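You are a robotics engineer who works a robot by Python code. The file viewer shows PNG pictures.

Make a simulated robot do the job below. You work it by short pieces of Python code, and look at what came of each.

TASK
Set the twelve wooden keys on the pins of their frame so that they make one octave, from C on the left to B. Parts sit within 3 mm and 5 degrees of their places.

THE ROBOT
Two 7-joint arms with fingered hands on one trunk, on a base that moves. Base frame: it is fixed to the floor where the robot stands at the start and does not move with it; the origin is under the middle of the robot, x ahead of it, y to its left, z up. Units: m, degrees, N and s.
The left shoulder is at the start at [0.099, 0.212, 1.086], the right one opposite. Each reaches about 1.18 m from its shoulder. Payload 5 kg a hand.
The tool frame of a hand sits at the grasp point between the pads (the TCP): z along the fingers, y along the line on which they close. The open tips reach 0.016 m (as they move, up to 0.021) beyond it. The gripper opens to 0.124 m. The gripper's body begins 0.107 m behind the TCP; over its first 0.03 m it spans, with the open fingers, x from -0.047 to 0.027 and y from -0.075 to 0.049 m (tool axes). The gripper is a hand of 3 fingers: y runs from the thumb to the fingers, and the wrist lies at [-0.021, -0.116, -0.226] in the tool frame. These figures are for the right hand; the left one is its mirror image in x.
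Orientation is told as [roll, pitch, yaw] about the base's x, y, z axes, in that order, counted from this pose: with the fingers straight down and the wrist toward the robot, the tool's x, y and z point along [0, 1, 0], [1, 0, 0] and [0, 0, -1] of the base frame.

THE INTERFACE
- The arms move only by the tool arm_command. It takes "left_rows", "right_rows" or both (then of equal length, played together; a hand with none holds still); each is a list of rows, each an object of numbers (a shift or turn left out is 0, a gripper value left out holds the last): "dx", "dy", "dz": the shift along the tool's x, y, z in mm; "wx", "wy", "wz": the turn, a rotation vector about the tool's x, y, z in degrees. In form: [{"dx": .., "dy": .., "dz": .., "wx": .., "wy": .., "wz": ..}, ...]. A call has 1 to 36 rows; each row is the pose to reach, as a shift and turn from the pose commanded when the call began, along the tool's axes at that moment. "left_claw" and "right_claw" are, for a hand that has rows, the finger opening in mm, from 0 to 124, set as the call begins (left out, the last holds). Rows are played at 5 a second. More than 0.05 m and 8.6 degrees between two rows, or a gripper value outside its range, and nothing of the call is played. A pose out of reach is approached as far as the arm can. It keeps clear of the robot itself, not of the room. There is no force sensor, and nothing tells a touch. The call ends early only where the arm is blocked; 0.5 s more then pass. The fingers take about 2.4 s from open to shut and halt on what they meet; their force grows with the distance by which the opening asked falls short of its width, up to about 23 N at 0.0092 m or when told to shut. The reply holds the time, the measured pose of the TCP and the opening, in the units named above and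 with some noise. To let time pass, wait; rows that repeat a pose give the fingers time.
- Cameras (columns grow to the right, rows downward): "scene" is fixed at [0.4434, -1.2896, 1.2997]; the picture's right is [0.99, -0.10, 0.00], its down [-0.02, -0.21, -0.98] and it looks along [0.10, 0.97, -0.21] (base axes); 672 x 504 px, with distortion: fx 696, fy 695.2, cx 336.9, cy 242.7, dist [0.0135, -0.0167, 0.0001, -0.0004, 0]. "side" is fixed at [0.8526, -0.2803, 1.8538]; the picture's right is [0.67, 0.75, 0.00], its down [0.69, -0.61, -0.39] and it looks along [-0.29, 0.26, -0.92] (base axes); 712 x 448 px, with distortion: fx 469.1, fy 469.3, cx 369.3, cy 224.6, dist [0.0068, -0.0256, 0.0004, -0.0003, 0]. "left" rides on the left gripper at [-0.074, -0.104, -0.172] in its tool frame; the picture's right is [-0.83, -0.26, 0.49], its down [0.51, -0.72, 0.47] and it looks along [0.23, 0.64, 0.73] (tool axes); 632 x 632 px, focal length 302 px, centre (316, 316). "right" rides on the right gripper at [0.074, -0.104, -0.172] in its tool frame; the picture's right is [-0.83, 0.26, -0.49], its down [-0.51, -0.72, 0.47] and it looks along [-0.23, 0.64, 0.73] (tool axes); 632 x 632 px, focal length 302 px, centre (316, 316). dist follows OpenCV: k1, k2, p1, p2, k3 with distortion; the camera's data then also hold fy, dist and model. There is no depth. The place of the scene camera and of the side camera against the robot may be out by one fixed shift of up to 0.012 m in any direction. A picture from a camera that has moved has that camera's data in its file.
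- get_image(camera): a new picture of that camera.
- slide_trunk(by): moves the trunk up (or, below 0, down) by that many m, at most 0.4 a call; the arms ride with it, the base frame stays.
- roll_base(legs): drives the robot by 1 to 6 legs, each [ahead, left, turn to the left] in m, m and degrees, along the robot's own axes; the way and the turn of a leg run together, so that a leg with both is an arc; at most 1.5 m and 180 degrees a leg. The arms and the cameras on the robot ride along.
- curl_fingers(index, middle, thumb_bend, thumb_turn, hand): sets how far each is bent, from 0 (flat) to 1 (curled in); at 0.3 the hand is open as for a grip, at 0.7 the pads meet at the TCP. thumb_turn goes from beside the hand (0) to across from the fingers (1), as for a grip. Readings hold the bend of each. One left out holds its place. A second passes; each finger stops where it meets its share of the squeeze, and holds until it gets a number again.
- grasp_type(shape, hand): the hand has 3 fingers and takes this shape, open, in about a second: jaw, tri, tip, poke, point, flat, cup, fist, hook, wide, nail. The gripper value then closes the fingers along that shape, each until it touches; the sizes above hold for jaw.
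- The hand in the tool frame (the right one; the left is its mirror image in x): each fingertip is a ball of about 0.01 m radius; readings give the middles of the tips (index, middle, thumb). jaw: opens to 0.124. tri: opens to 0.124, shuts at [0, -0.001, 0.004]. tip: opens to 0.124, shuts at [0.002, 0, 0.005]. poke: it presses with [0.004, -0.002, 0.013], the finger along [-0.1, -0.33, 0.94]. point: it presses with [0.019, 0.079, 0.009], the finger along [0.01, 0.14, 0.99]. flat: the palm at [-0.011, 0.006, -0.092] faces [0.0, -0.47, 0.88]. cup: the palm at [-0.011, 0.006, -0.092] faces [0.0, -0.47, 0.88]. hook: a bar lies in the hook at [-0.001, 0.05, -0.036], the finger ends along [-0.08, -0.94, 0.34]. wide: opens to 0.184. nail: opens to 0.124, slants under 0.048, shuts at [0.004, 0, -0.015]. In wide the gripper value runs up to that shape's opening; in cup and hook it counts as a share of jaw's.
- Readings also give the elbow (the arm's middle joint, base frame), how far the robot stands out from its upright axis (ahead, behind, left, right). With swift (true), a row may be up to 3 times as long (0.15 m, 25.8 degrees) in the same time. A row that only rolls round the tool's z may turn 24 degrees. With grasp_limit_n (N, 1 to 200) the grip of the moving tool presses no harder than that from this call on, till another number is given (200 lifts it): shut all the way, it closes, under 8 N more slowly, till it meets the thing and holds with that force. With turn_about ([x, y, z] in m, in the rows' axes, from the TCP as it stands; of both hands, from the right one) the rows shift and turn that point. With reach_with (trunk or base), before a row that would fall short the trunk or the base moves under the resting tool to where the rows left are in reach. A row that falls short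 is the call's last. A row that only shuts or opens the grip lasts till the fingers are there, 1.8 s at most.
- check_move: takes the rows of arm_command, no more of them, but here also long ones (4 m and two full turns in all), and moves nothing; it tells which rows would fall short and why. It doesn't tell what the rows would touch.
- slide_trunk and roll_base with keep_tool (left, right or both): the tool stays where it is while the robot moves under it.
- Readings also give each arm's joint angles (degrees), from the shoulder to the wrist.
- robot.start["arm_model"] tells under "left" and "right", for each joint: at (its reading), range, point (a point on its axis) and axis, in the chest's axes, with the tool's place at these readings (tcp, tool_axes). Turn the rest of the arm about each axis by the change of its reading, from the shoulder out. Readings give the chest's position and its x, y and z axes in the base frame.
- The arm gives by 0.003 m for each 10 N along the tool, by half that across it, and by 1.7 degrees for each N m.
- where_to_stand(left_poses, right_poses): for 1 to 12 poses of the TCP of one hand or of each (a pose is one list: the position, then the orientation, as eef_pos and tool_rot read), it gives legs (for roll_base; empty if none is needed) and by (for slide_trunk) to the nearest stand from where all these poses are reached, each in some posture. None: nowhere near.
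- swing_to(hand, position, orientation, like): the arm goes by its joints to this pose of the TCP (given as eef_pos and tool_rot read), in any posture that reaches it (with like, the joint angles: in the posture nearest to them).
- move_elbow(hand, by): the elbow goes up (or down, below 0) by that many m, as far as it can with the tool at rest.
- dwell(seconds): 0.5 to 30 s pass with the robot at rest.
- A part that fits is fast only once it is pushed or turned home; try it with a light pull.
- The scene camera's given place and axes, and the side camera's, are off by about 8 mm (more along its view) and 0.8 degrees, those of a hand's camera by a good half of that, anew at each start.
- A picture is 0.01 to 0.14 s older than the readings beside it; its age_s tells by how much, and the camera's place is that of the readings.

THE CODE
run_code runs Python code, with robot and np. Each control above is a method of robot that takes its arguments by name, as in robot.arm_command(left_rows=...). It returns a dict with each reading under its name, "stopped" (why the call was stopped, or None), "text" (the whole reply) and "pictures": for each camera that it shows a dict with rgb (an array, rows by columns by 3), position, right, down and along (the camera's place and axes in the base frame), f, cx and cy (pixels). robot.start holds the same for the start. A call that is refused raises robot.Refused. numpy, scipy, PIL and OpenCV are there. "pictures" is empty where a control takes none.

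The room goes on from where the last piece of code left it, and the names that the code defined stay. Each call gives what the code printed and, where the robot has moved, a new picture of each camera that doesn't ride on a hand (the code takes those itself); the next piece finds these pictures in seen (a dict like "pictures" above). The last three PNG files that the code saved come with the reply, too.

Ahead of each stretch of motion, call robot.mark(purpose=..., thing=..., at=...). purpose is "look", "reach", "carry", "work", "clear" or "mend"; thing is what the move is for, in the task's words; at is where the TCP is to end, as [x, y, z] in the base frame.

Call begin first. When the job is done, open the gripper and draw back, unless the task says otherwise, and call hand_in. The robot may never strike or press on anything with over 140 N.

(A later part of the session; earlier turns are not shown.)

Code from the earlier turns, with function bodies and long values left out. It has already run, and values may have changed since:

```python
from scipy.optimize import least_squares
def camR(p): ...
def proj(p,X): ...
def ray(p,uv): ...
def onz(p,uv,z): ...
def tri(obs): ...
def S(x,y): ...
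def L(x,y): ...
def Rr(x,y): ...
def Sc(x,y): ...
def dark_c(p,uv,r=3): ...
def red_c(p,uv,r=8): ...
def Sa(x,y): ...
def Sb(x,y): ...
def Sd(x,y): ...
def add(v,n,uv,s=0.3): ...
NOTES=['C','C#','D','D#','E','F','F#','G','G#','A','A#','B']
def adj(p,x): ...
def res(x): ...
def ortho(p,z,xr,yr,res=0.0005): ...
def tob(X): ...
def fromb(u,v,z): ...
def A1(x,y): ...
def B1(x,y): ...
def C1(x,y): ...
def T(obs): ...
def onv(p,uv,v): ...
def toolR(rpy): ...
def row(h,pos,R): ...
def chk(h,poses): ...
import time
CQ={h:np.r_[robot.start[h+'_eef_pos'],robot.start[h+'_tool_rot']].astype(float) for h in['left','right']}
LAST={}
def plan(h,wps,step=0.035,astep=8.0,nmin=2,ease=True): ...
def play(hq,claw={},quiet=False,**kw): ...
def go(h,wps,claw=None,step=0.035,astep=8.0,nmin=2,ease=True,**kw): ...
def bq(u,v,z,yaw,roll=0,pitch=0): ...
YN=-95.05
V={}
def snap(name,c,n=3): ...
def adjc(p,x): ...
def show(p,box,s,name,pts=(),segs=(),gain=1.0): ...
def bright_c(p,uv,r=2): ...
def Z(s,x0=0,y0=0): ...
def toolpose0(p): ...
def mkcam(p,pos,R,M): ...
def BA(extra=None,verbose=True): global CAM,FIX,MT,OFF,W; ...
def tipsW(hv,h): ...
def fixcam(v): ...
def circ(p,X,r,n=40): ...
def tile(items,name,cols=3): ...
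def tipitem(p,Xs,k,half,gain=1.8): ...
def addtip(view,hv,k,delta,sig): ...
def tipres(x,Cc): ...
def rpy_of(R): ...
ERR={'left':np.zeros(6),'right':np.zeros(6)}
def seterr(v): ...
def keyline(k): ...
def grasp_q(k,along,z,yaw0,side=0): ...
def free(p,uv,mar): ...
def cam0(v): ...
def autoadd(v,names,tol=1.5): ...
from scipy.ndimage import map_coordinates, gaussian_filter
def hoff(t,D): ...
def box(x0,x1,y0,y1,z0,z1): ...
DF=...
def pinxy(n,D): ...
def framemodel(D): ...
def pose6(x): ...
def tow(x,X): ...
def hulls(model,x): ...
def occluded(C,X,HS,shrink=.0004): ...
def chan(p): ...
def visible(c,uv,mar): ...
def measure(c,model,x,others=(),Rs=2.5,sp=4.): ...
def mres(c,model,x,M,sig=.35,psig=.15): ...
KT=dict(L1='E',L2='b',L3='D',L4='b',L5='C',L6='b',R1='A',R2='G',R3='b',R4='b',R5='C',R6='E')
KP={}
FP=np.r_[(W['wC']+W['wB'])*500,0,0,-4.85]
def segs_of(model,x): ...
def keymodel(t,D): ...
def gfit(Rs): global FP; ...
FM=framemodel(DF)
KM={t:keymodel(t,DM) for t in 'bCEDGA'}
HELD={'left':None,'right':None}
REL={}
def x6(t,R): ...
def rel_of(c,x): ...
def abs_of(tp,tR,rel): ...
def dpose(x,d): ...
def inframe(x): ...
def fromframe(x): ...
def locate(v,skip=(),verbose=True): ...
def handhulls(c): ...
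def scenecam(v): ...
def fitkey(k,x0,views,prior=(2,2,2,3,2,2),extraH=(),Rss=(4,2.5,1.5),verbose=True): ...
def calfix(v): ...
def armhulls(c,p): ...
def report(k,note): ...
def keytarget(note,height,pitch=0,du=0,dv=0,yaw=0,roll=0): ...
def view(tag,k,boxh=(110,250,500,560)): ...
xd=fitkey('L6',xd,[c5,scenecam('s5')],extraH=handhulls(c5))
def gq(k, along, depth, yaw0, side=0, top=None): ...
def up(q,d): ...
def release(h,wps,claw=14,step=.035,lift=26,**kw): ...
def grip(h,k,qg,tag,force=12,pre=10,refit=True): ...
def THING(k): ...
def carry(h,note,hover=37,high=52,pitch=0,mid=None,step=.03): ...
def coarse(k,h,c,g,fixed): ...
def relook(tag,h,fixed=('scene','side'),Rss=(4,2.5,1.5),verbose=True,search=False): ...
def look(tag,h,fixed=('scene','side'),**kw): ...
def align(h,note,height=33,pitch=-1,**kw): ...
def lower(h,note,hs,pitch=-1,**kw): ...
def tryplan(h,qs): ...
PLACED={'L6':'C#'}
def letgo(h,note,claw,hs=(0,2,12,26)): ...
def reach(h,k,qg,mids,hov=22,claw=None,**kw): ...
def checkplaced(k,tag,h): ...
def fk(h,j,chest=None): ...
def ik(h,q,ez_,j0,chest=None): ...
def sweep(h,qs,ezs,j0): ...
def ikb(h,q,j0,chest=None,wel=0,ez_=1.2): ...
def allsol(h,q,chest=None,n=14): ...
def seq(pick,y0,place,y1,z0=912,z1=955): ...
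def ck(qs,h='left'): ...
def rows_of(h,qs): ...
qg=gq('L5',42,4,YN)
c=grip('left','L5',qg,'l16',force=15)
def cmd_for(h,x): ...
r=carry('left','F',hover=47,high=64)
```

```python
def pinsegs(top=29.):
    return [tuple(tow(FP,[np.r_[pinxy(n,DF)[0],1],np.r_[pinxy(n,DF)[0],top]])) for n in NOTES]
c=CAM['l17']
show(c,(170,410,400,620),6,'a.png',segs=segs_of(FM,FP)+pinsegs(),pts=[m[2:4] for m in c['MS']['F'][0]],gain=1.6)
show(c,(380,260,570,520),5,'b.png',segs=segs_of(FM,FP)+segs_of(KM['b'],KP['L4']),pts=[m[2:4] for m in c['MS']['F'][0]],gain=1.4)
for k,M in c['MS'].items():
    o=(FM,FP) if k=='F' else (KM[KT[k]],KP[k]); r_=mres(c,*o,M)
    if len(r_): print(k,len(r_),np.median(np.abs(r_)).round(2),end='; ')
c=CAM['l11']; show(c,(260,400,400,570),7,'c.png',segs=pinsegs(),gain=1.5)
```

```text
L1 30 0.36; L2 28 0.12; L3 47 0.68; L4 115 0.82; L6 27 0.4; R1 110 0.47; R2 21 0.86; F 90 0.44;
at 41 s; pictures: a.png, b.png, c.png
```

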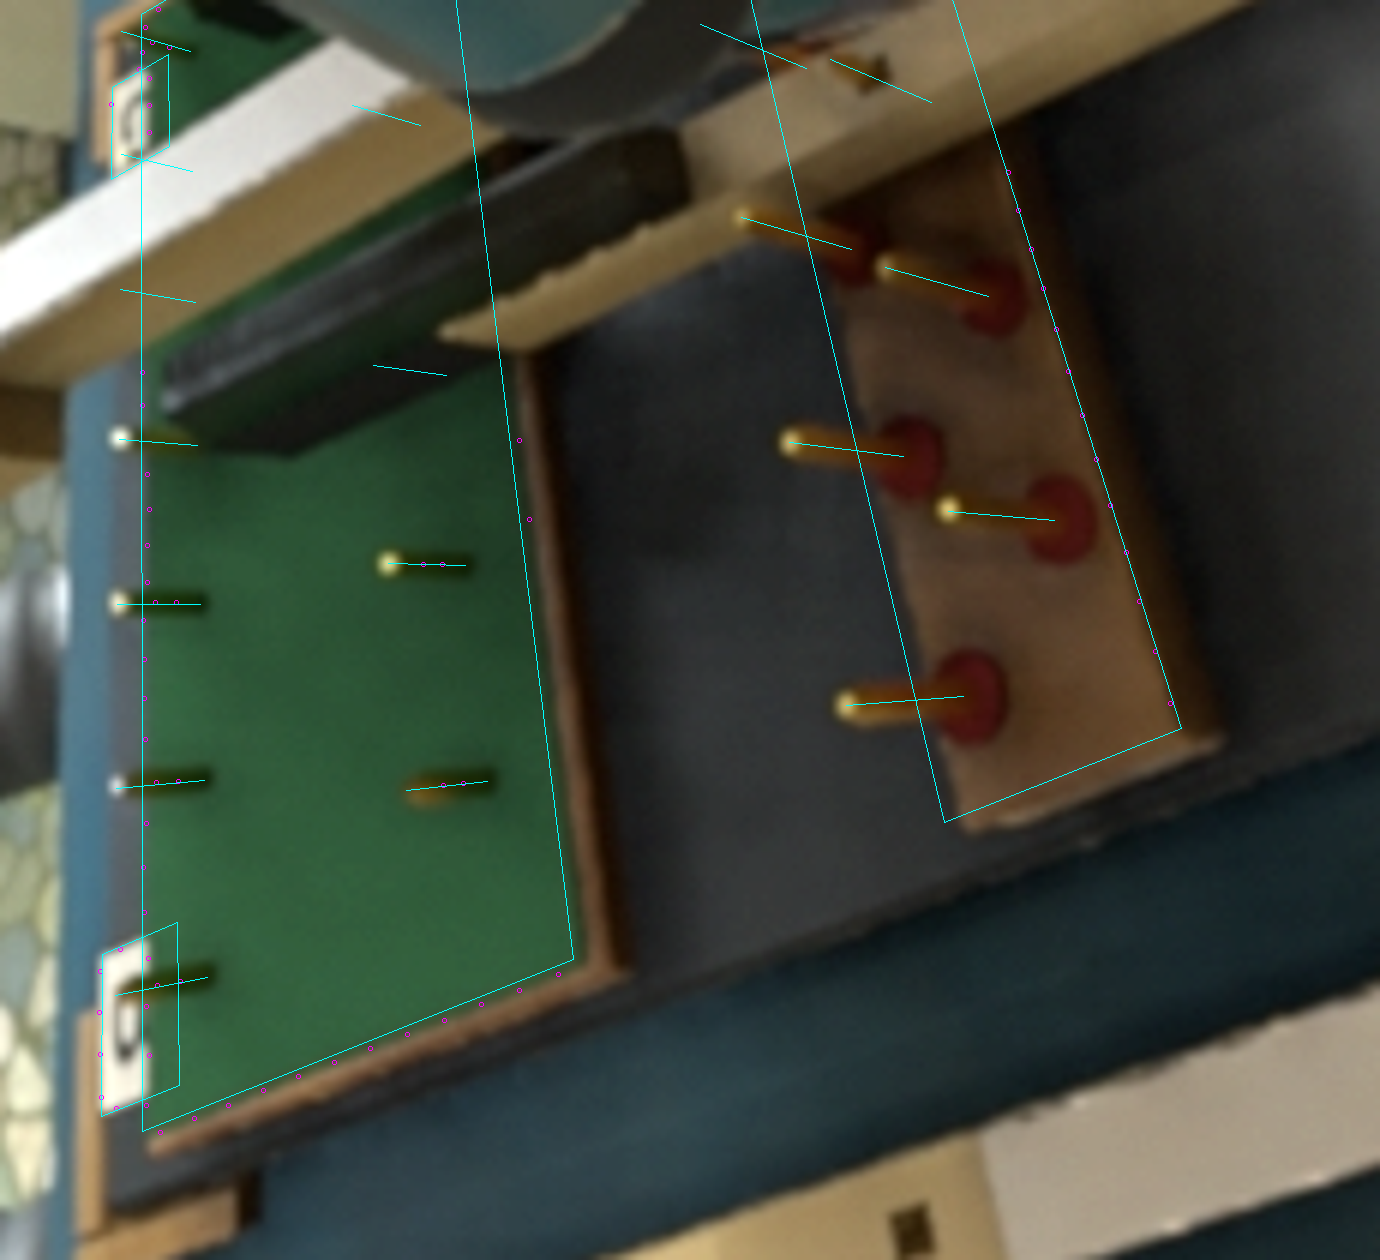

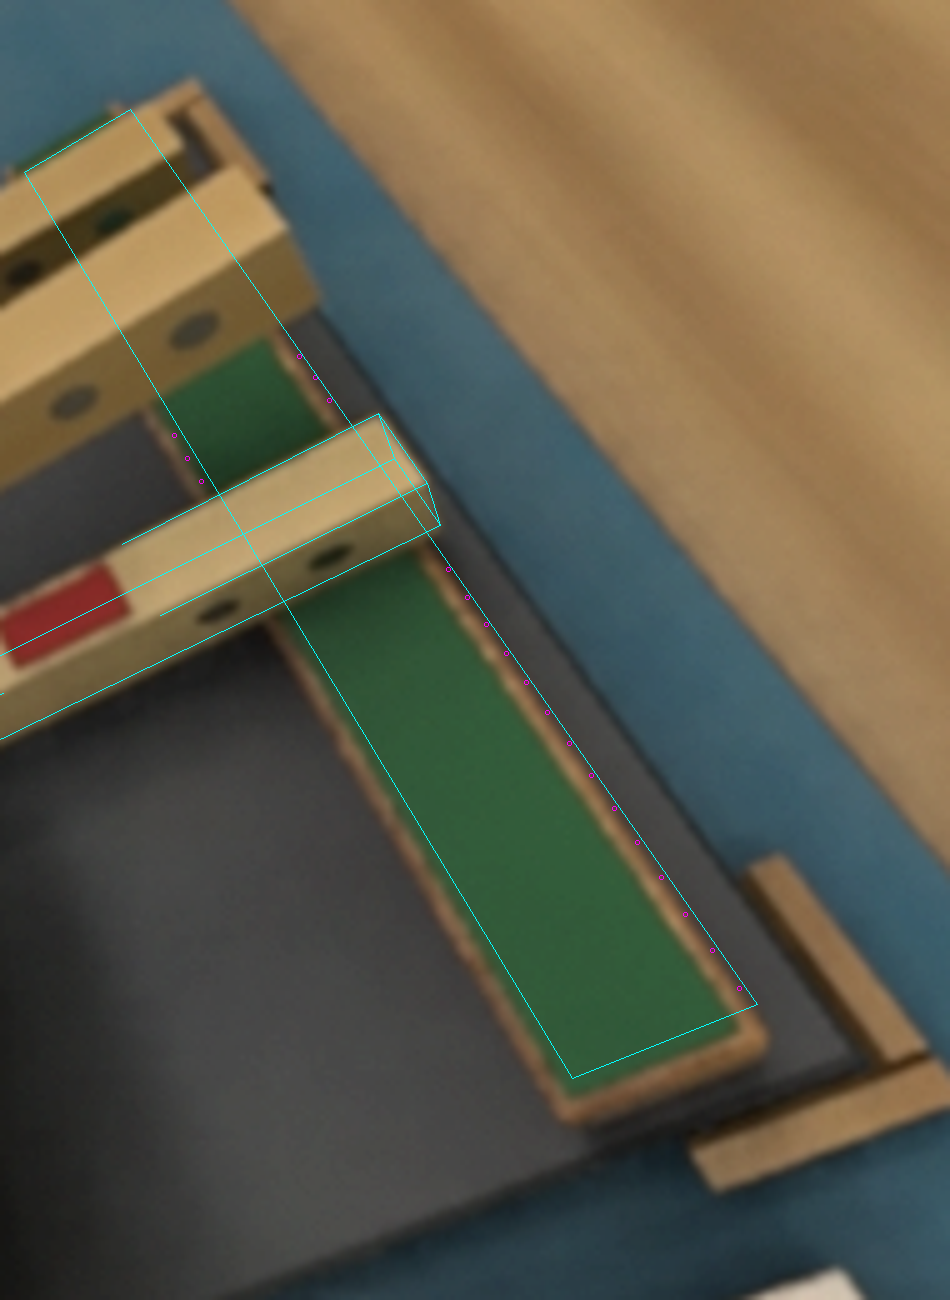

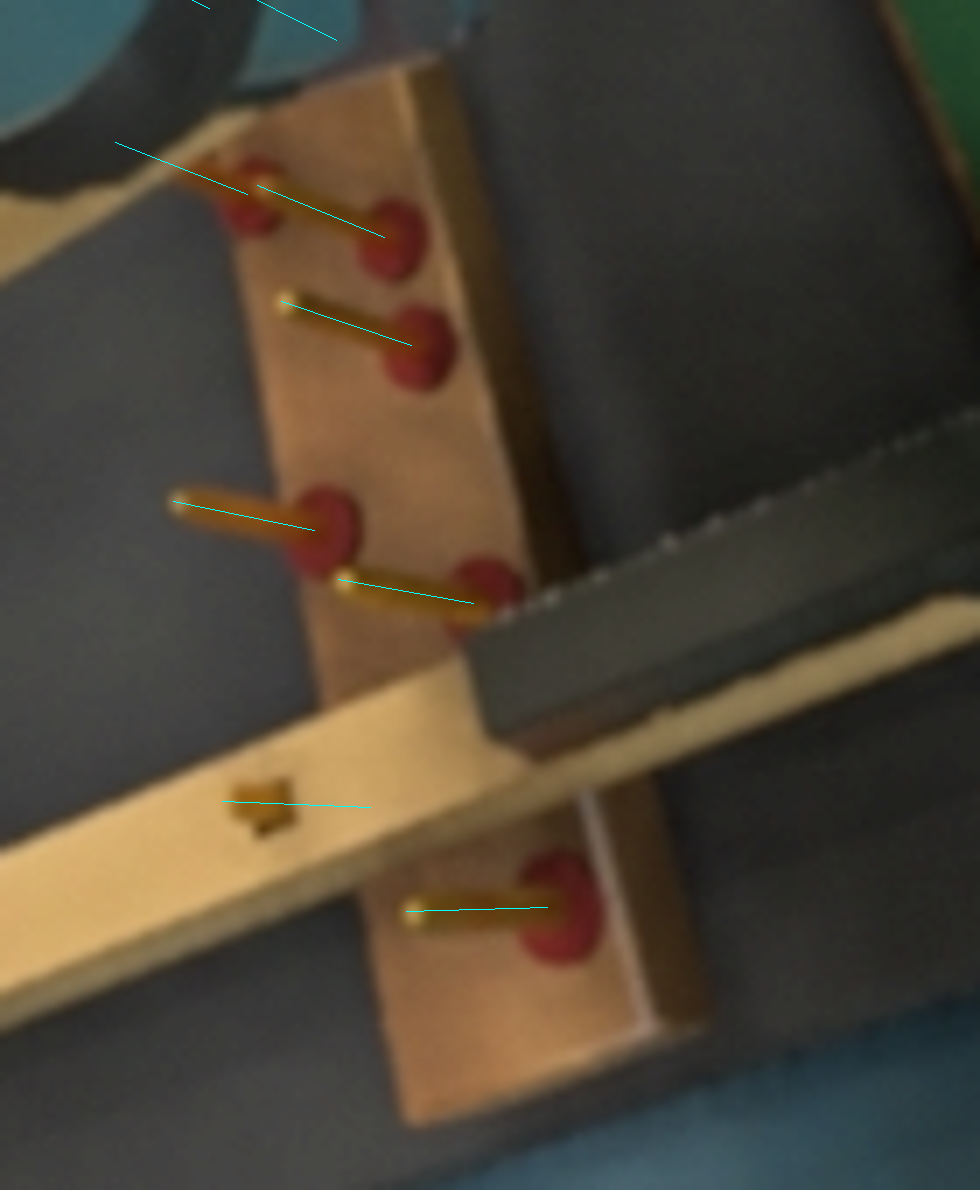

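```python
import inspect
def measure(c,model,x,others=(),Rs=2.5,sp=4.):
    CH=chan(V[c['name']]); t,R=pose6(x); own=hulls(model,x); out=[]; pts=[]; C=c['position']; offs=np.arange(-Rs-3,Rs+3.01,.25)
    for i,(a,b,n1,n2,w,ch) in enumerate(model['E']):
        A,B=tow(x,[a,b])
        if min((A-C)@c['along'],(B-C)@c['along'])<.03: continue
        vd=C-(A+B)/2; vd/=np.linalg.norm(vd)
        if n1 is not None:
            d1,d2=(R@n1)@vd,(R@n2)@vd
            if max(d1,d2)<.05: continue
            if 0<min(d1,d2)<.12 and n1 is not n2: w=w*.3
        ua,ub=proj(c,[A,B]); Lp=np.linalg.norm(ub-ua)
        if Lp<5: continue
        m=min(3.,Lp*.4)/Lp; ns=max(1,int(min(Lp,600)*(1-2*m)/sp)+1); s=np.linspace(m,1-m,ns) if ns>1 else np.array([.5])
        if ch=='pin': s=np.array([.25,.5])
        X=A+np.outer(s,B-A); uv=proj(c,X); ok=visible(c,uv,3)&~occluded(C,X,own)
        if len(others): ok&=~occluded(C,X,others,-.0018)
        if not ok.any(): continue
        s=s[ok]; uv=uv[ok]; tg=(ub-ua)/Lp; nn=np.array([-tg[1],tg[0]]); tt=np.array([-1.5,-.5,.5,1.5])*(1 if Lp>9 and ch!='pin' else .5)
        G=uv[:,None,None,:]+offs[None,:,None,None]*nn+tt[None,None,:,None]*tg
        pr=np.stack([map_coordinates(k,[G[...,1],G[...,0]],order=1,mode='nearest').mean(2) for k in CH],-1)
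        if ch=='pin':
            y=(pr[...,1]-.6*pr[...,0]+.4*pr[...,2])*1.5; k=11; g=np.zeros_like(y); ys=gaussian_filter(y,(0,4)); g[:,k:-k]=(np.minimum(ys[:,:-2*k],ys[:,2*k:])*.4+(ys[:,:-2*k]+ys[:,2*k:])*.3-ys[:,k:-k]).clip(0)/2
        elif ch=='g': g=(-gaussian_filter((pr[...,1]-pr[...,0])*1.5,(0,2.4),order=(0,1))*4).clip(0)
        else: g=np.linalg.norm(gaussian_filter(pr,(0,2.4,0),order=(0,1,0)),axis=2)*4
        lm=(g>=np.roll(g,1,1))&(g>=np.roll(g,-1,1))&(np.abs(offs)<=Rs); sc=np.where(lm,np.sqrt(g)*np.exp(-.5*(offs/Rs)**2),0); j=sc.argmax(1)
        for k_,jj in enumerate(j):
            if sc[k_,jj]<=0 or g[k_,jj]<5: continue
            y0,y1,y2=g[k_,jj-1:jj+2]; o=offs[jj]+.25*.5*(y0-y2)/(y0-2*y1+y2-1e-9)
            out.append((i,s[k_],*(uv[k_]+o*nn),*nn,w*min(1,y1/20)/max(1,ns/8)**.4))
    for i,(k,X) in enumerate(model['pts']):
        X=tow(x,X); Dd=(X[0]-C)@c['along']
        if Dd<.05 or k=='w': continue
        uv=proj(c,X); sc=c['f']/Dd/1000
        if k=='t':
            if sc<.8 or not visible(c,uv,5).all() or (len(others) and occluded(C,X,others,-.003).any()): continue
            m=bright_c(c,uv[0]); g=V[c['name']]['rgb'][...,0].astype(float); a=np.linspace(0,6.28,12,endpoint=False)
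            ring=map_coordinates(g,[m[1]+4*np.sin(a),m[0]+4*np.cos(a)],order=1) if np.isfinite(m).all() else np.array([999])
            if np.isfinite(m).all() and map_coordinates(g,[[m[1]],[m[0]]],order=1)[0]>np.sort(ring)[-2]+25 and np.linalg.norm(m-uv[0])<Rs: pts.append((i,*m))
            continue
        rad={'h':4,'r':9}[k]
        ring=X+np.array([[rad,0,0],[-rad,0,0],[0,4,1],[0,-4,1],[0,0,.5]])@R.T/1000
        if not visible(c,proj(c,ring),2).all() or occluded(C,ring,own+list(others)).any(): continue
        if k=='h' and abs(inframe(x)[2]-25)<12 and abs(inframe(x)[1])<85: continue   # a pin stands in it
        try:
            m=dark_c(c,uv[0],max(3,int(4.2*sc))) if k=='h' else red_c(c,uv[0],int(15*sc)+2)
            if np.isfinite(m).all() and np.linalg.norm(m-uv[0])<Rs+1: pts.append((i,*m))
        except Exception: pass
    return np.array(out).reshape(-1,7),np.array(pts).reshape(-1,3)
_fm=framemodel
def framemodel(D):
    m=_fm(D); m['pts']=[]
    for n in NOTES:
        b,f=pinxy(n,D); m['pts']+=[('t',np.r_[b,D['pb']]),('t',np.r_[f,D['pz']])]
    m['E']=[e for e in m['E'] if not(e[4]==.4 and e[0][0]==D['r1'] and e[1][0]==D['r1'])]
    return m
DF.update(b0=115.7,b1=138.2,bv=85.7,bz=.5,f1=-67.7,f0=-145.2,fv=85.5,r0=-6.,rv=87.5,rz=-1.5,pb=28.5)
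K0=dict(KP); K0['L6']=np.r_[W['hL6']*1000,0,0,-4.7]; K0['L4']=np.r_[W['hL4']*1000,0,0,-4.8]; K0['L5']=np.r_[W['hL5']*1000,0,0,175]
def state(v):
    n=int(v[1:]) if v[1:].isdigit() else 0; st={k:KP[k] for k in KT}; fix=[k for k in KT if k not in('L4','L5','L6')]
    for k,(a,b) in dict(L6=(4,8),L4=(10,14),L5=(16,17)).items():
        if n<a: st[k]=K0[k]
        elif n<=b: st[k]=abs_of(CAM[v]['tp'],CAM[v]['tR'],RELS[k])
    return st,fix
RELS={'L5':REL['left'],'L6':rel_of(CAM['l5'],xd),'L4':rel_of(CAM['l14'],keytarget('F#',2.4))}
FV=['left','l1','l2','l5','l6','l8','l9','l11','l13','l14','l15','l17','side']
def ffit(Rs):
    global FP
    fk=[k for k in DF if k not in('sc','r1')]; fm=framemodel(DF); MS={}
    for v in FV:
        st,fix=state(v); HSs={k:hulls(KM[KT[k]],st[k]) for k in KT}; HSs['F']=hulls(fm,FP); c=CAM[v]
        for k in fix+['F']:
            if v=='left' and k=='L1': continue
            M=measure(c,*((fm,FP) if k=='F' else (KM[KT[k]],KP[k])),sum([HSs[j] for j in HSs if j!=k],[]),(Rs if k=='F' else 1.5) if v!='side' else 1.5,sp=6 if k=='F' else 12)
            if len(M[0])+len(M[1]): MS[v,k]=M
    x0=np.r_[[DF[k] for k in fk],FP[[0,1,5]],np.zeros(6*len(FV))]; n=len(fk)
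    def unpack(x): return dict(DF,**dict(zip(fk,x[:n]))),np.r_[x[n:n+2],FP[2],0,0,x[n+2]],{v:adjc(CAM[v],x[n+3+6*j:n+9+6*j]) for j,v in enumerate(FV)}
    from scipy.sparse import lil_matrix
    def parts(x):
        df,fp,cs=unpack(x); fm=framemodel(df)
        return [mres(cs[v],*((fm,fp) if k=='F' else (KM[KT[k]],KP[k])),M)*(1 if k=='F' else .5)*(.6 if v in('left','side') else 1) for (v,k),M in MS.items()]
    def res(x): return np.concatenate(parts(x)+[(x[:n+3]-x0[:n+3])/np.array([.15 if k[0]=='v' else 2 for k in fk]+[1,1,1]),x[n+3:]/np.tile([.6]*3+[.1]*3,len(FV))])
    ps=parts(x0); N=sum(map(len,ps)); J=lil_matrix((N+len(x0),len(x0))); i=0
    for (v,k),p_ in zip(MS,ps):
        j=n+3+6*FV.index(v); J[i:i+len(p_),j:j+6]=1
        if k=='F': J[i:i+len(p_),:n+3]=1
        i+=len(p_)
    J[N:,:]=np.eye(len(x0))
    s=least_squares(res,x0,loss='cauchy',max_nfev=12,jac_sparsity=J,x_scale=np.r_[np.ones(n+2),.2,np.tile([1]*3+[.2]*3,len(FV))]); df,FP,cs=unpack(s.x); DF.update(df); CAM.update(cs)
    print(s.cost,len(s.fun),{v:(len(MS[v,'F'][1]),np.median(np.abs(p_)).round(2)) for (v,k),p_ in zip(MS,parts(s.x)) if k=='F'}); return s
t=time.time(); s=ffit(3); s=ffit(1.5); print(time.time()-t)
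print({k:round(float(v),2) for k,v in DF.items()},FP)
FM=framemodel(DF); FH=hulls(FM,FP)
c=CAM['l17']; show(c,(170,300,570,620),4,'a.png',segs=segs_of(FM,FP)+pinsegs(DF['pb']),gain=1.6)
c=CAM['l11']; show(c,(180,250,500,570),4.5,'b.png',segs=segs_of(FM,FP)+pinsegs(DF['pb']),gain=1.5)
```

```text
419.5076714989654 4864 {'left': (12, np.float64(0.24)), 'l1': (10, np.float64(0.41)), 'l2': (6, np.float64(0.23)), 'l5': (8, np.float64(0.41)), 'l6': (9, np.float64(0.32)), 'l8': (10, np.float64(0.38)), 'l9': (9, np.float64(0.5)), 'l11': (10, np.float64(0.34)), 'l13': (10, np.float64(0.21)), 'l14': (12, np.float64(0.22)), 'l15': (7, np.float64(0.31)), 'l17': (10, np.float64(0.39)), 'side': (0, np.float64(0.31))}
360.4823322299809 4831 {'left': (12, np.float64(0.23)), 'l1': (10, np.float64(0.36)), 'l2': (6, np.float64(0.25)), 'l5': (8, np.float64(0.35)), 'l6': (9, np.float64(0.21)), 'l8': (10, np.float64(0.24)), 'l9': (9, np.float64(0.46)), 'l11': (10, np.float64(0.25)), 'l13': (10, np.float64(0.15)), 'l14': (12, np.float64(0.18)), 'l15': (7, np.float64(0.27)), 'l17': (9, np.float64(0.38)), 'side': (0, np.float64(0.29))}
87.8575553894043
{'f0': -145.14, 'f1': -68.15, 'fv': 85.88, 'fz': -8.96, 'b0': 115.82, 'b1': 138.08, 'bv': 85.67, 'bz': 0.52, 'uw': -132.63, 'ub': -79.75, 'ubb': 17.98, 'pz': 7.93, 'pb': 28.61, 'sc': 1.0, 'l0': -164.94, 'l1': -149.55, 'lz': -18.89, 'lv0': 61.5, 'lv1': 80.16, 'r0': -6.15, 'r1': 24.79, 'rv': 87.69, 'rz': -1.65, 'vC': 75.58, 'vC#': 61.21, 'vD': 46.99, 'vD#': 32.89, 'vE': 18.46, 'vF': 5.09, 'vF#': -8.32, 'vG': -21.74, 'vG#': -35.33, 'vA': -48.69, 'vA#': -62.16, 'vB': -75.56, 'wp': 23.52} [622.5337 -54.2904 919.546    0.       0.      -4.7772]
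at 41 s; pictures: a.png, b.png
```

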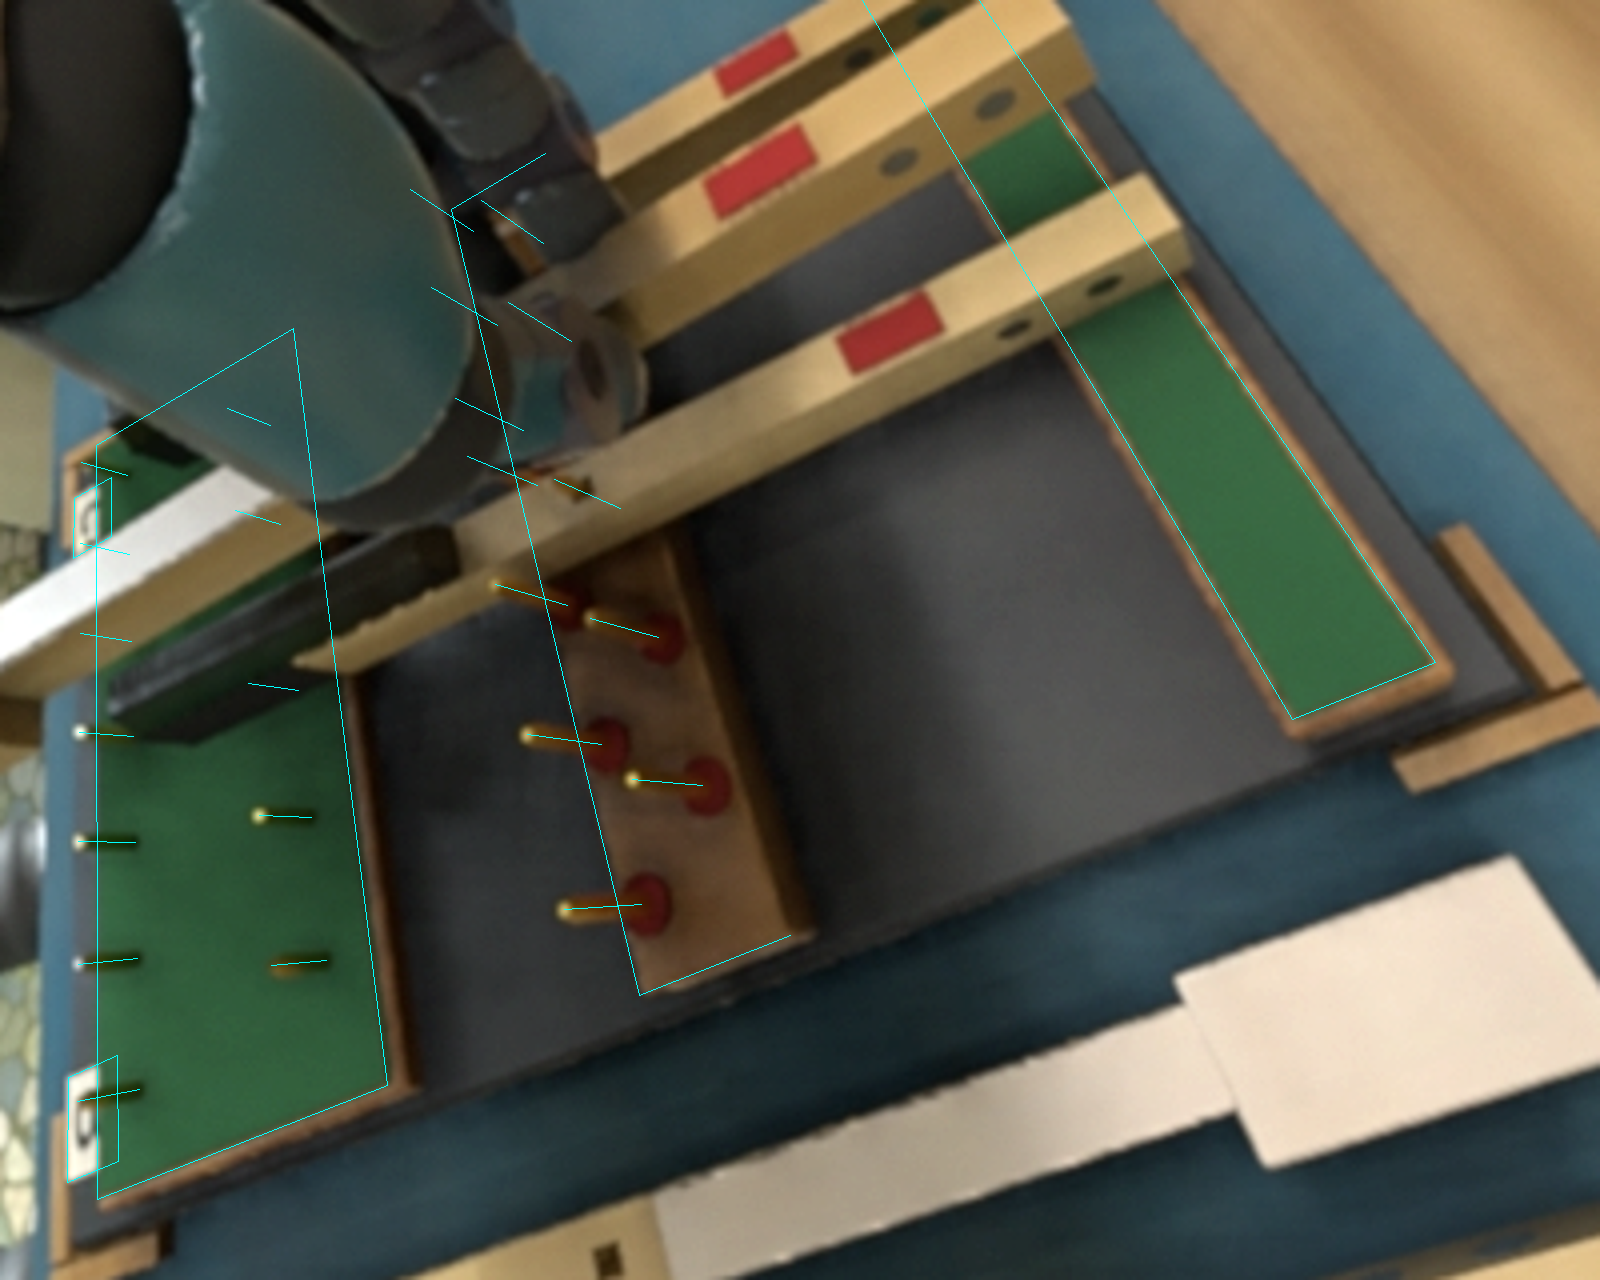

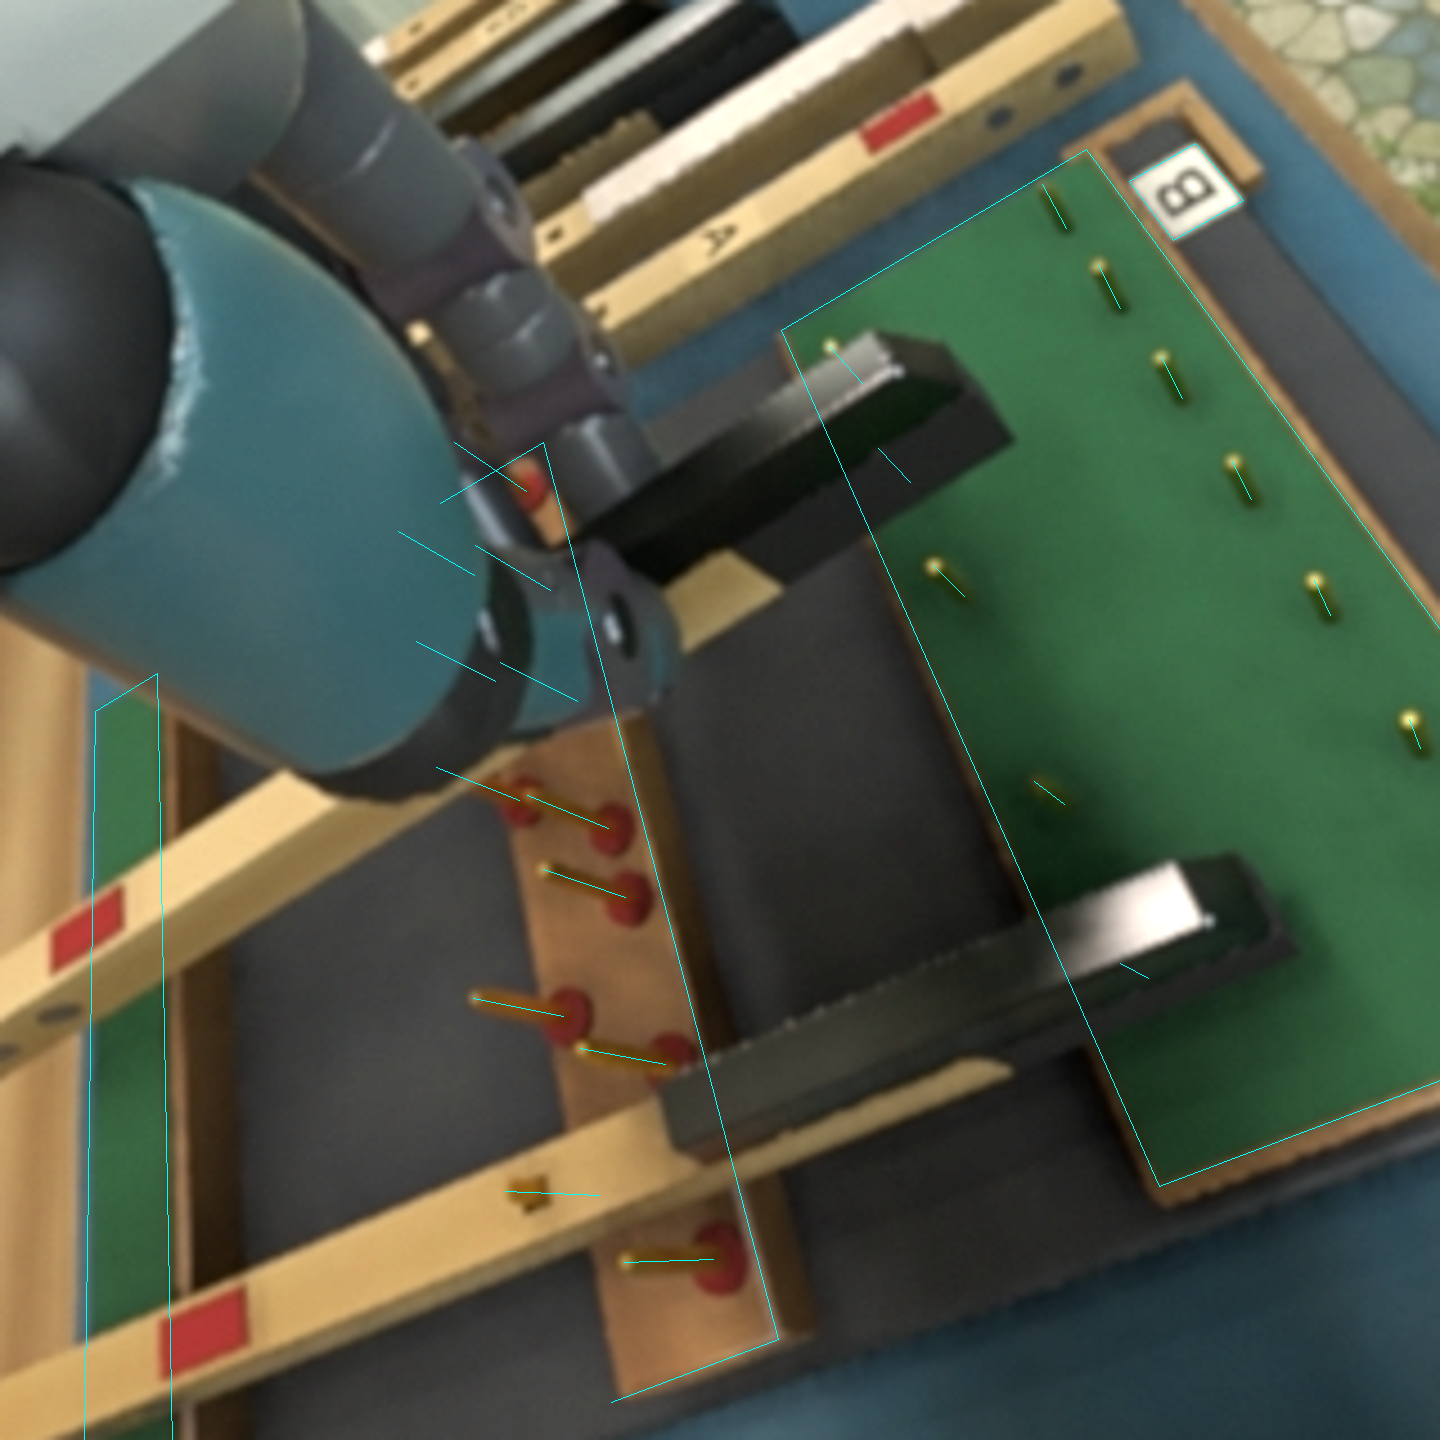

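```python
def fitrest(k,tags,prior=(.7,.7,2,1.5,2,1)):
    vs=[]; eh=[]
    for tg in tags: vs.append(CAM[tg])
    tg=tags[-1]; vs+=[scenecam(tg+'scene'),scenecam(tg+'side')]
    KP[k]=fitkey(k,KP[k],vs,prior=prior,extraH=armhulls(CAM[tg],V[tg]),Rss=(2.5,1.5))
    if k in PLACED: report(k,PLACED[k])
fitrest('L4',['l15','l17']); fitrest('L6',['l11','l17'])
_loc=locate
def locate(v,skip=(),verbose=True): return _loc(v,tuple(skip)+tuple(k for k in PLACED if len(PLACED)<7),verbose)
relook('l17','left'); report('L5','F')
```

```text
L4 d [ 0.06  0.4  -0.21 -3.66 -0.05 -0.13] sd [0.13 0.1  0.19 0.39 0.13 0.07] n [(14, 0), (178, 1), (88, 1), (10, 0)] med 0.23
  F#: hole bottom off [ 0.91 -0.63  1.49] front off [0.91 0.54 1.57] rear off [ 0.9 -2.1  1.4] rpy [-1.21  0.04 -0.69]
L6 d [-0.08 -0.06  0.45 -0.01  0.04  0.01] sd [0.11 0.06 0.2  0.27 0.13 0.04] n [(204, 1), (37, 1), (24, 1), (15, 1)] med 0.24
  C#: hole bottom off [0.71 0.06 1.91] front off [0.71 0.45 2.12] rear off [ 0.7  -0.42  1.65] rpy [ 0.38  0.12 -0.23]
l17 shift [-1.08 -0.19  0.32  0.02 -0.01  0.05] n 383 nF 121 med 0.27 ERR [ 0.48 -0.51  0.46] [ 0.05 -0.03 -0.09]
L5 d [-0.03 -0.02 -0.01  0.44 -0.07 -0.06] sd [0.11 0.12 0.16 0.35 0.09 0.06] n [(176, 1), (91, 0), (18, 1)] med 0.37
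  moved in hand [-0.02  0.04 -0.06  0.01 -0.   -0.01]  hand-only [ 0.11  4.44 63.11 -3.89 -2.02  1.09]
  key in frame [ 0.07  4.43 63.1  -3.45 -2.09  1.03]
  F: hole bottom off [ 0.75 -1.74 45.  ] front off [ 0.94 -4.12 40.47] rear off [ 0.64  0.79 50.1 ] rpy [-3.45 -2.09  1.03]
at 41 s; pictures: none, as the robot has not moved
```

```python
lower('left','F',(41,36,32.5),pitch=-2.2,dv=.2,du=.3)
look('l18','left'); report('L5','F')
```

```text
left t 41.9 rows 3 stopped None err mm [2.  0.6 0.1] deg [-0.09 -0.24 -0.06] open 0.0072
l18 shift [-1.19  0.43  0.19 -0.   -0.01  0.16] n 339 nF 123 med 0.37 ERR [1.42 0.31 0.02] [-0.06 -0.22  0.12]
L5 d [-0.02 -0.02  0.01  0.33 -0.   -0.01] sd [0.1  0.12 0.15 0.38 0.08 0.06] n [(155, 1), (65, 2), (12, 1)] med 0.26
  moved in hand [-0.01  0.05 -0.03  0.16  0.07  0.04]  hand-only [ 0.47  6.1  50.08  0.01 -2.23  0.25]
  key in frame [ 0.46  6.08 50.09  0.35 -2.23  0.24]
  F: hole bottom off [ 1.16  1.1  31.96] front off [ 1.29  0.55 26.75] rear off [ 1.05  1.69 37.41] rpy [ 0.35 -2.23  0.24]
at 42 s; pictures: scene, side
```

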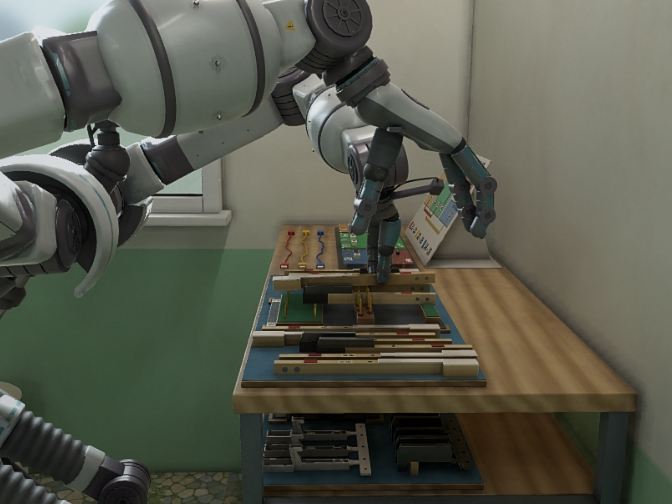

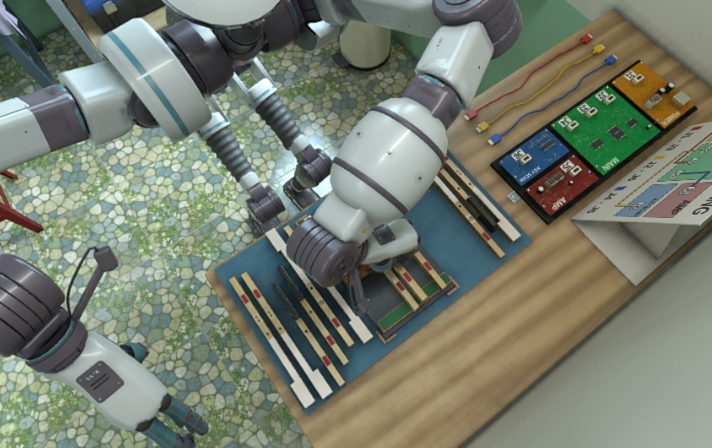

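```python
lower('left','F',(31.5,30,27,24,21),pitch=-2.4,dv=.2,du=.3)
look('l19','left'); report('L5','F'); view('l19','L5',(60,250,520,560))
```

```text
left t 43.3 rows 5 stopped None err mm [ 2.5 -0.1  0.3] deg [ 0.18 -0.08  0.28] open 0.0061
l19 shift [-0.79 -0.34  0.47  0.   -0.13  0.08] n 349 nF 126 med 0.37 ERR [ 1.05 -0.82  1.14] [ 0.09 -0.07  0.35]
L5 d [-0.02 -0.04  0.03  0.63 -0.03 -0.03] sd [0.1  0.13 0.17 0.4  0.08 0.06] n [(148, 1), (73, 1), (12, 1)] med 0.33
  moved in hand [-0.18  0.46  0.02  1.31 -0.02 -0.8 ]  hand-only [-0.91  4.44 40.34  0.57 -2.24 -0.52]
  key in frame [-0.93  4.4  40.37  1.2  -2.27 -0.56]
  F: hole bottom off [-0.2  -0.31 22.24] front off [-0.14  0.97 16.88] rear off [-0.32 -1.67 27.79] rpy [ 1.2  -2.27 -0.56]
at 43 s; pictures: scene, side, a.png, b.png
```

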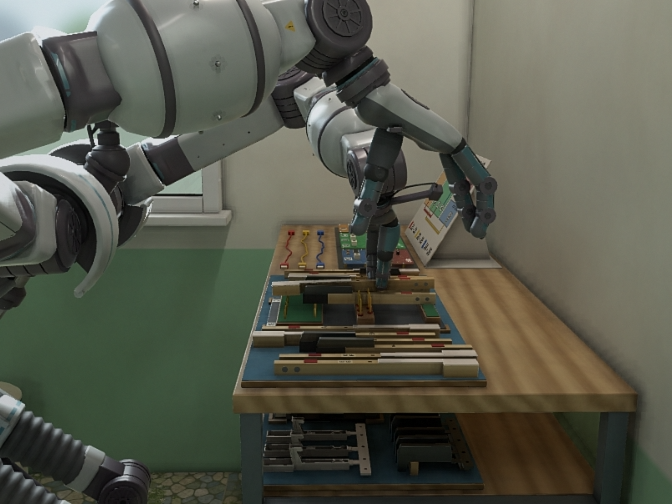

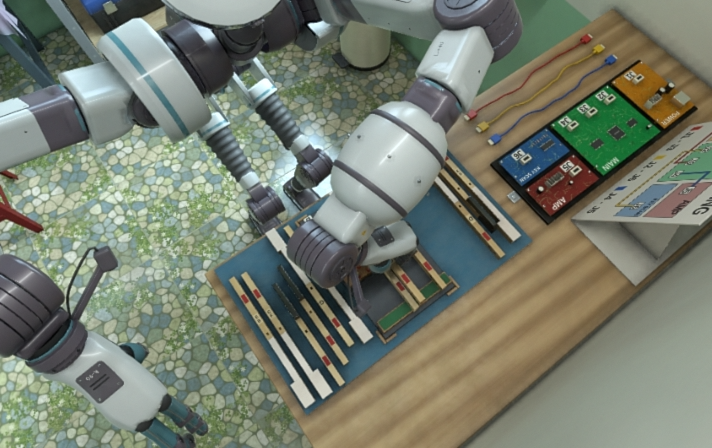

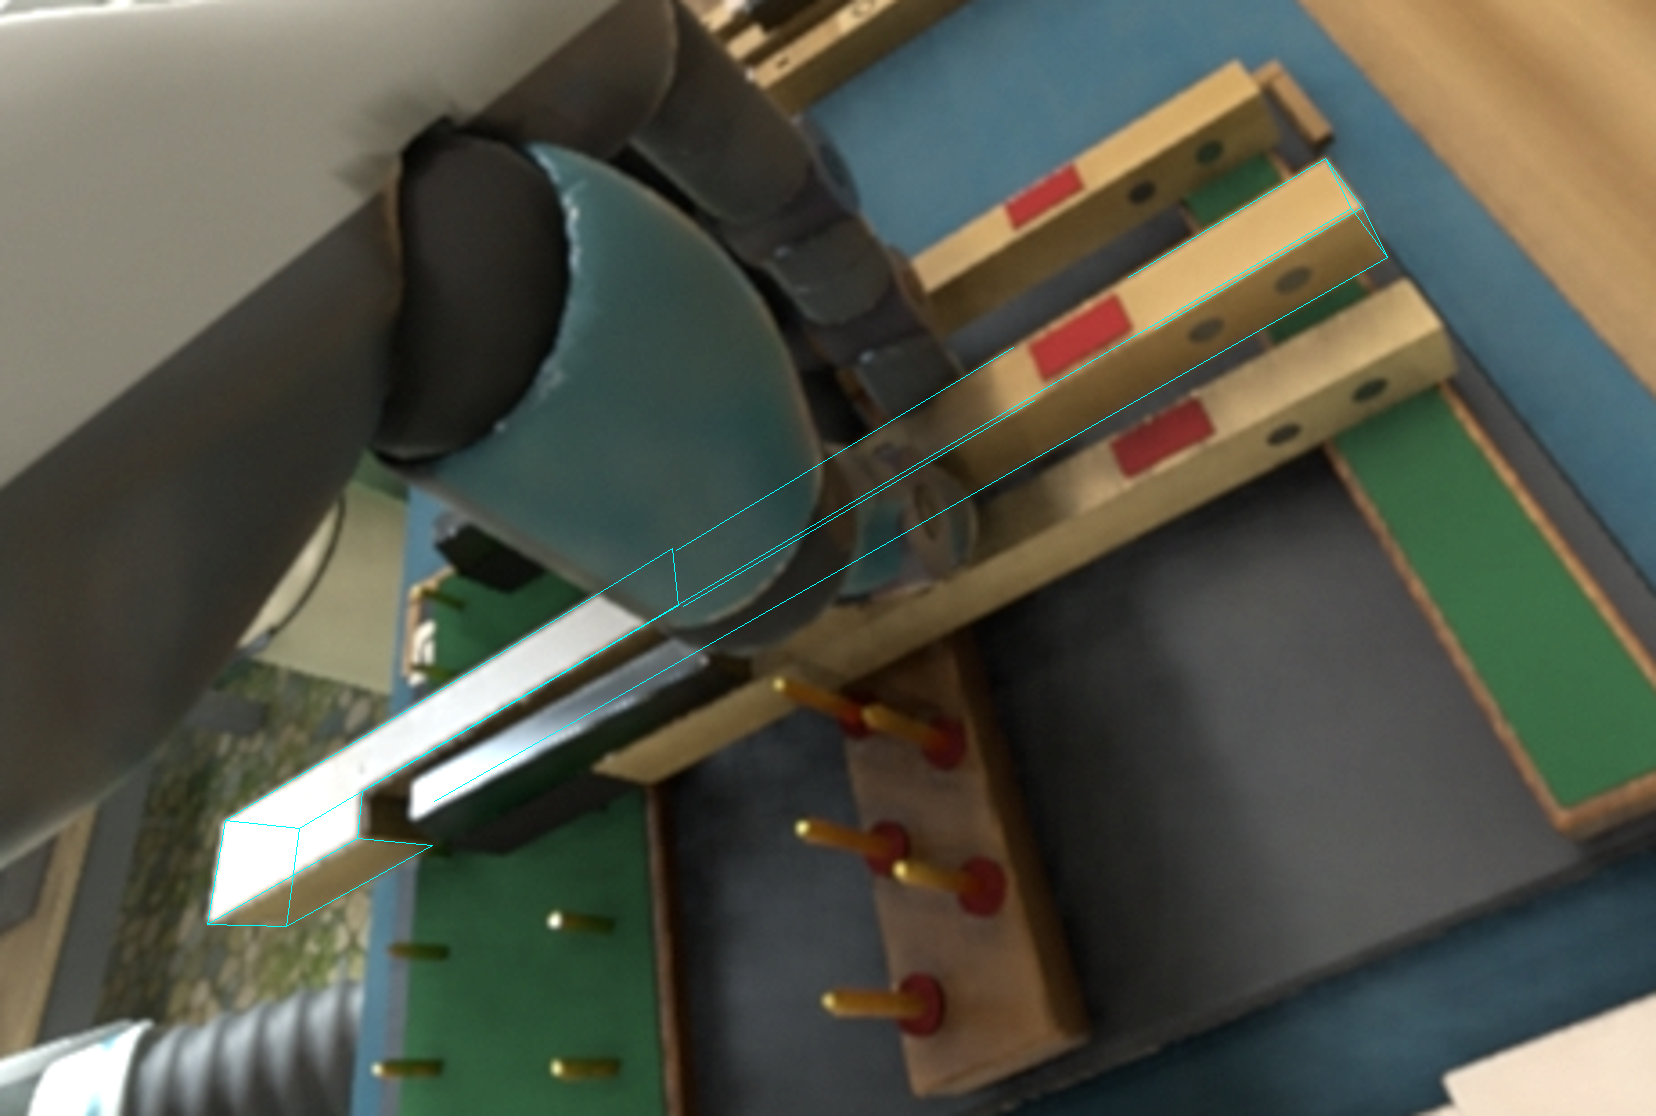

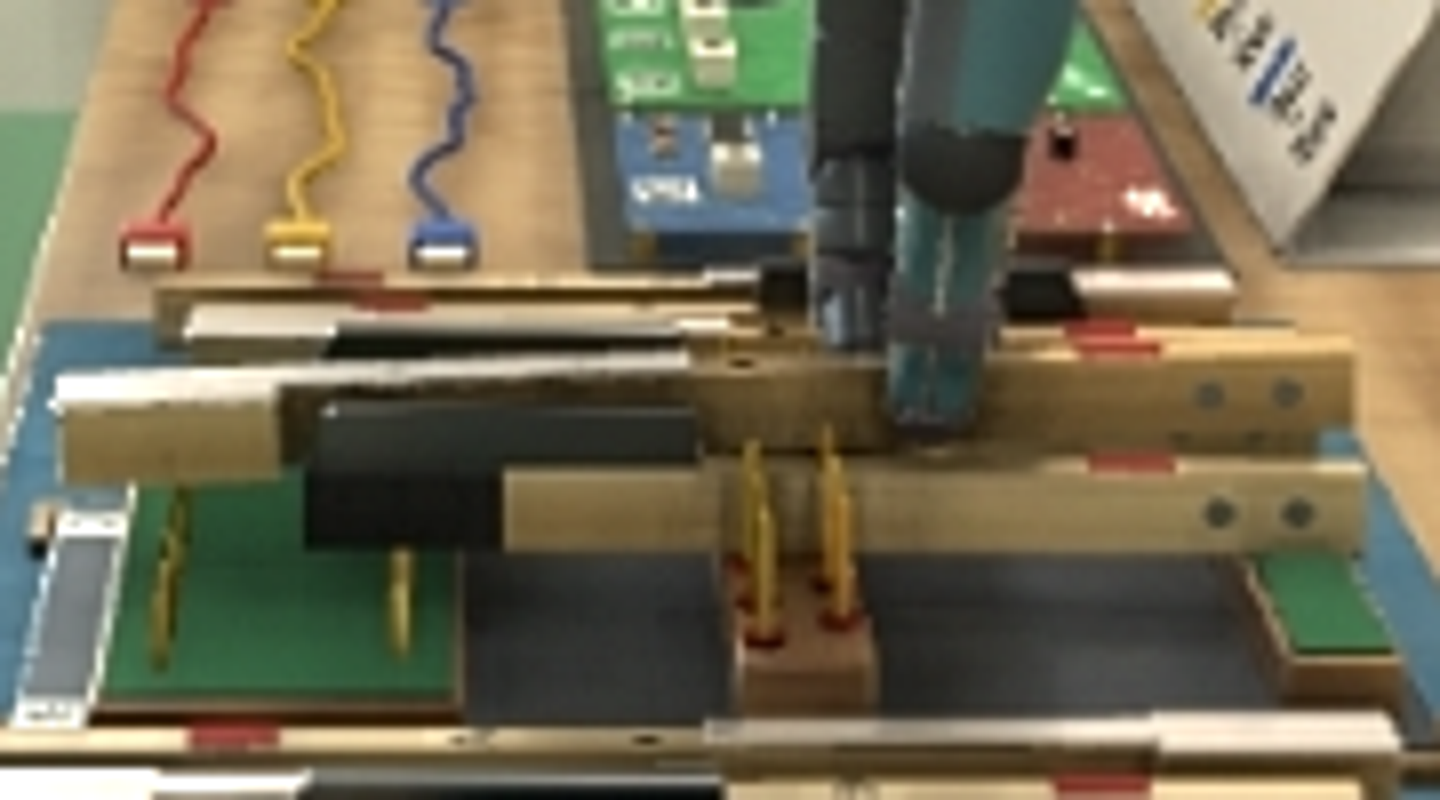

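```python
from scipy.optimize import nnls
def fingerballs(h,tips):
    B=[]
    for nm,t,sl,r_,sg,na in zip(['index','middle','thumb'],tips,[38,52,20],[9,9.3,10.5],[1,1,-1],[12,0,50]):
        t=np.array(t)*1000; d=np.array([0,sg*np.sin(np.radians(sl)),-np.cos(np.radians(sl))])
        for s in(0,5,10,15): B.append((nm,t+d*s,r_))
        B.append((nm,t+d*21,r_+1.2)); B.append((nm,t+np.array([0,sg*np.sin(np.radians(na)),np.cos(np.radians(na))])*(r_+.2),1.8))
    return B
def dist_hull(P_,X):
    A=np.r_[(P_-X).T,np.ones((1,len(P_)))*1e3]; w,_=nnls(A,np.r_[0,0,0,1e3]); return np.linalg.norm((P_-X).T@w)
def clearance(h,q,tips=None,skip=(),widen=0):
    tips=np.array(LAST[h+'_fingertips'] if tips is None else tips)+np.outer([1,1,-1],[0,widen/2000,0]); R=toolR(q[3:]); out={}
    objs=[(PLACED.get(k,k),tow(KP[k],p)*1000) for k in KT if k not in skip and k!=HELD[h] for p in KM[KT[k]]['parts']]
    for n in NOTES: b,f=pinxy(n,DF); objs.append(('pin'+n,tow(FP,box(b[0]-1.3,b[0]+1.3,b[1]-1.3,b[1]+1.3,0,29))*1000))
    for nm,t,r_ in fingerballs(h,tips):
        X=q[:3]*1000+R@t
        for on,P_ in objs:
            if np.abs(np.clip(X,P_.min(0),P_.max(0))-X).max()>r_+8: continue
            d=dist_hull(P_,X)-r_
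            if d<6: out[nm,on]=min(out.get((nm,on),99),round(d,1))
    return out
for hh in(15,13,11):
    q=cmd_for('left',keytarget('F',hh,-3.5,dv=.2,du=.5))+ERR['left']; print(hh,clearance('left',q),clearance('left',q,widen=10))
```

```text
15 {('middle', 'pinD#'): np.float64(4.8), ('thumb', 'F#'): np.float64(1.9)} {('middle', 'pinD#'): np.float64(2.6), ('thumb', 'F#'): np.float64(1.6)}
13 {('middle', 'pinD#'): np.float64(3.6), ('thumb', 'F#'): np.float64(-0.1)} {('middle', 'pinD#'): np.float64(1.7), ('thumb', 'F#'): np.float64(-0.4)}
11 {('middle', 'pinD#'): np.float64(2.6), ('thumb', 'F#'): np.float64(-2.1)} {('middle', 'pinD#'): np.float64(1.2), ('thumb', 'F#'): np.float64(-2.4)}
at 43 s; pictures: none, as the robot has not moved
```

```python
lower('left','F',(19,16,14,12.8),pitch=(-2.8,-3.4,-3.8,-4),dv=.1,du=.6)
look('l20','left'); report('L5','F'); view('l20','L5',(60,250,520,560))
```

```text
left t 44.5 rows 4 stopped None err mm [ 2.4 -0.9  2.5] deg [0.12 0.03 0.32] open 0.006
l20 shift [-1.21  0.22  0.56  0.03 -0.12  0.1 ] n 360 nF 128 med 0.32 ERR [ 0.85 -1.16  2.87] [-0.03  0.    0.38]
L5 d [-0.02  0.09 -0.16  0.59  0.02  0.01] sd [0.1  0.13 0.17 0.44 0.07 0.06] n [(115, 1), (50, 0), (10, 1)] med 0.26
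  moved in hand [-0.01  0.1  -0.2  -0.16 -0.15  0.13]  hand-only [-0.82  4.81 32.5  -0.83 -4.29  0.16]
  key in frame [-0.82  4.9  32.35 -0.24 -4.27  0.17]
  F: hole bottom off [ 0.53 -0.26 14.25] front off [ 0.91 -0.65  4.39] rear off [ 0.14  0.16 24.67] rpy [-0.24 -4.27  0.17]
at 44 s; pictures: scene, side, a.png, b.png
```

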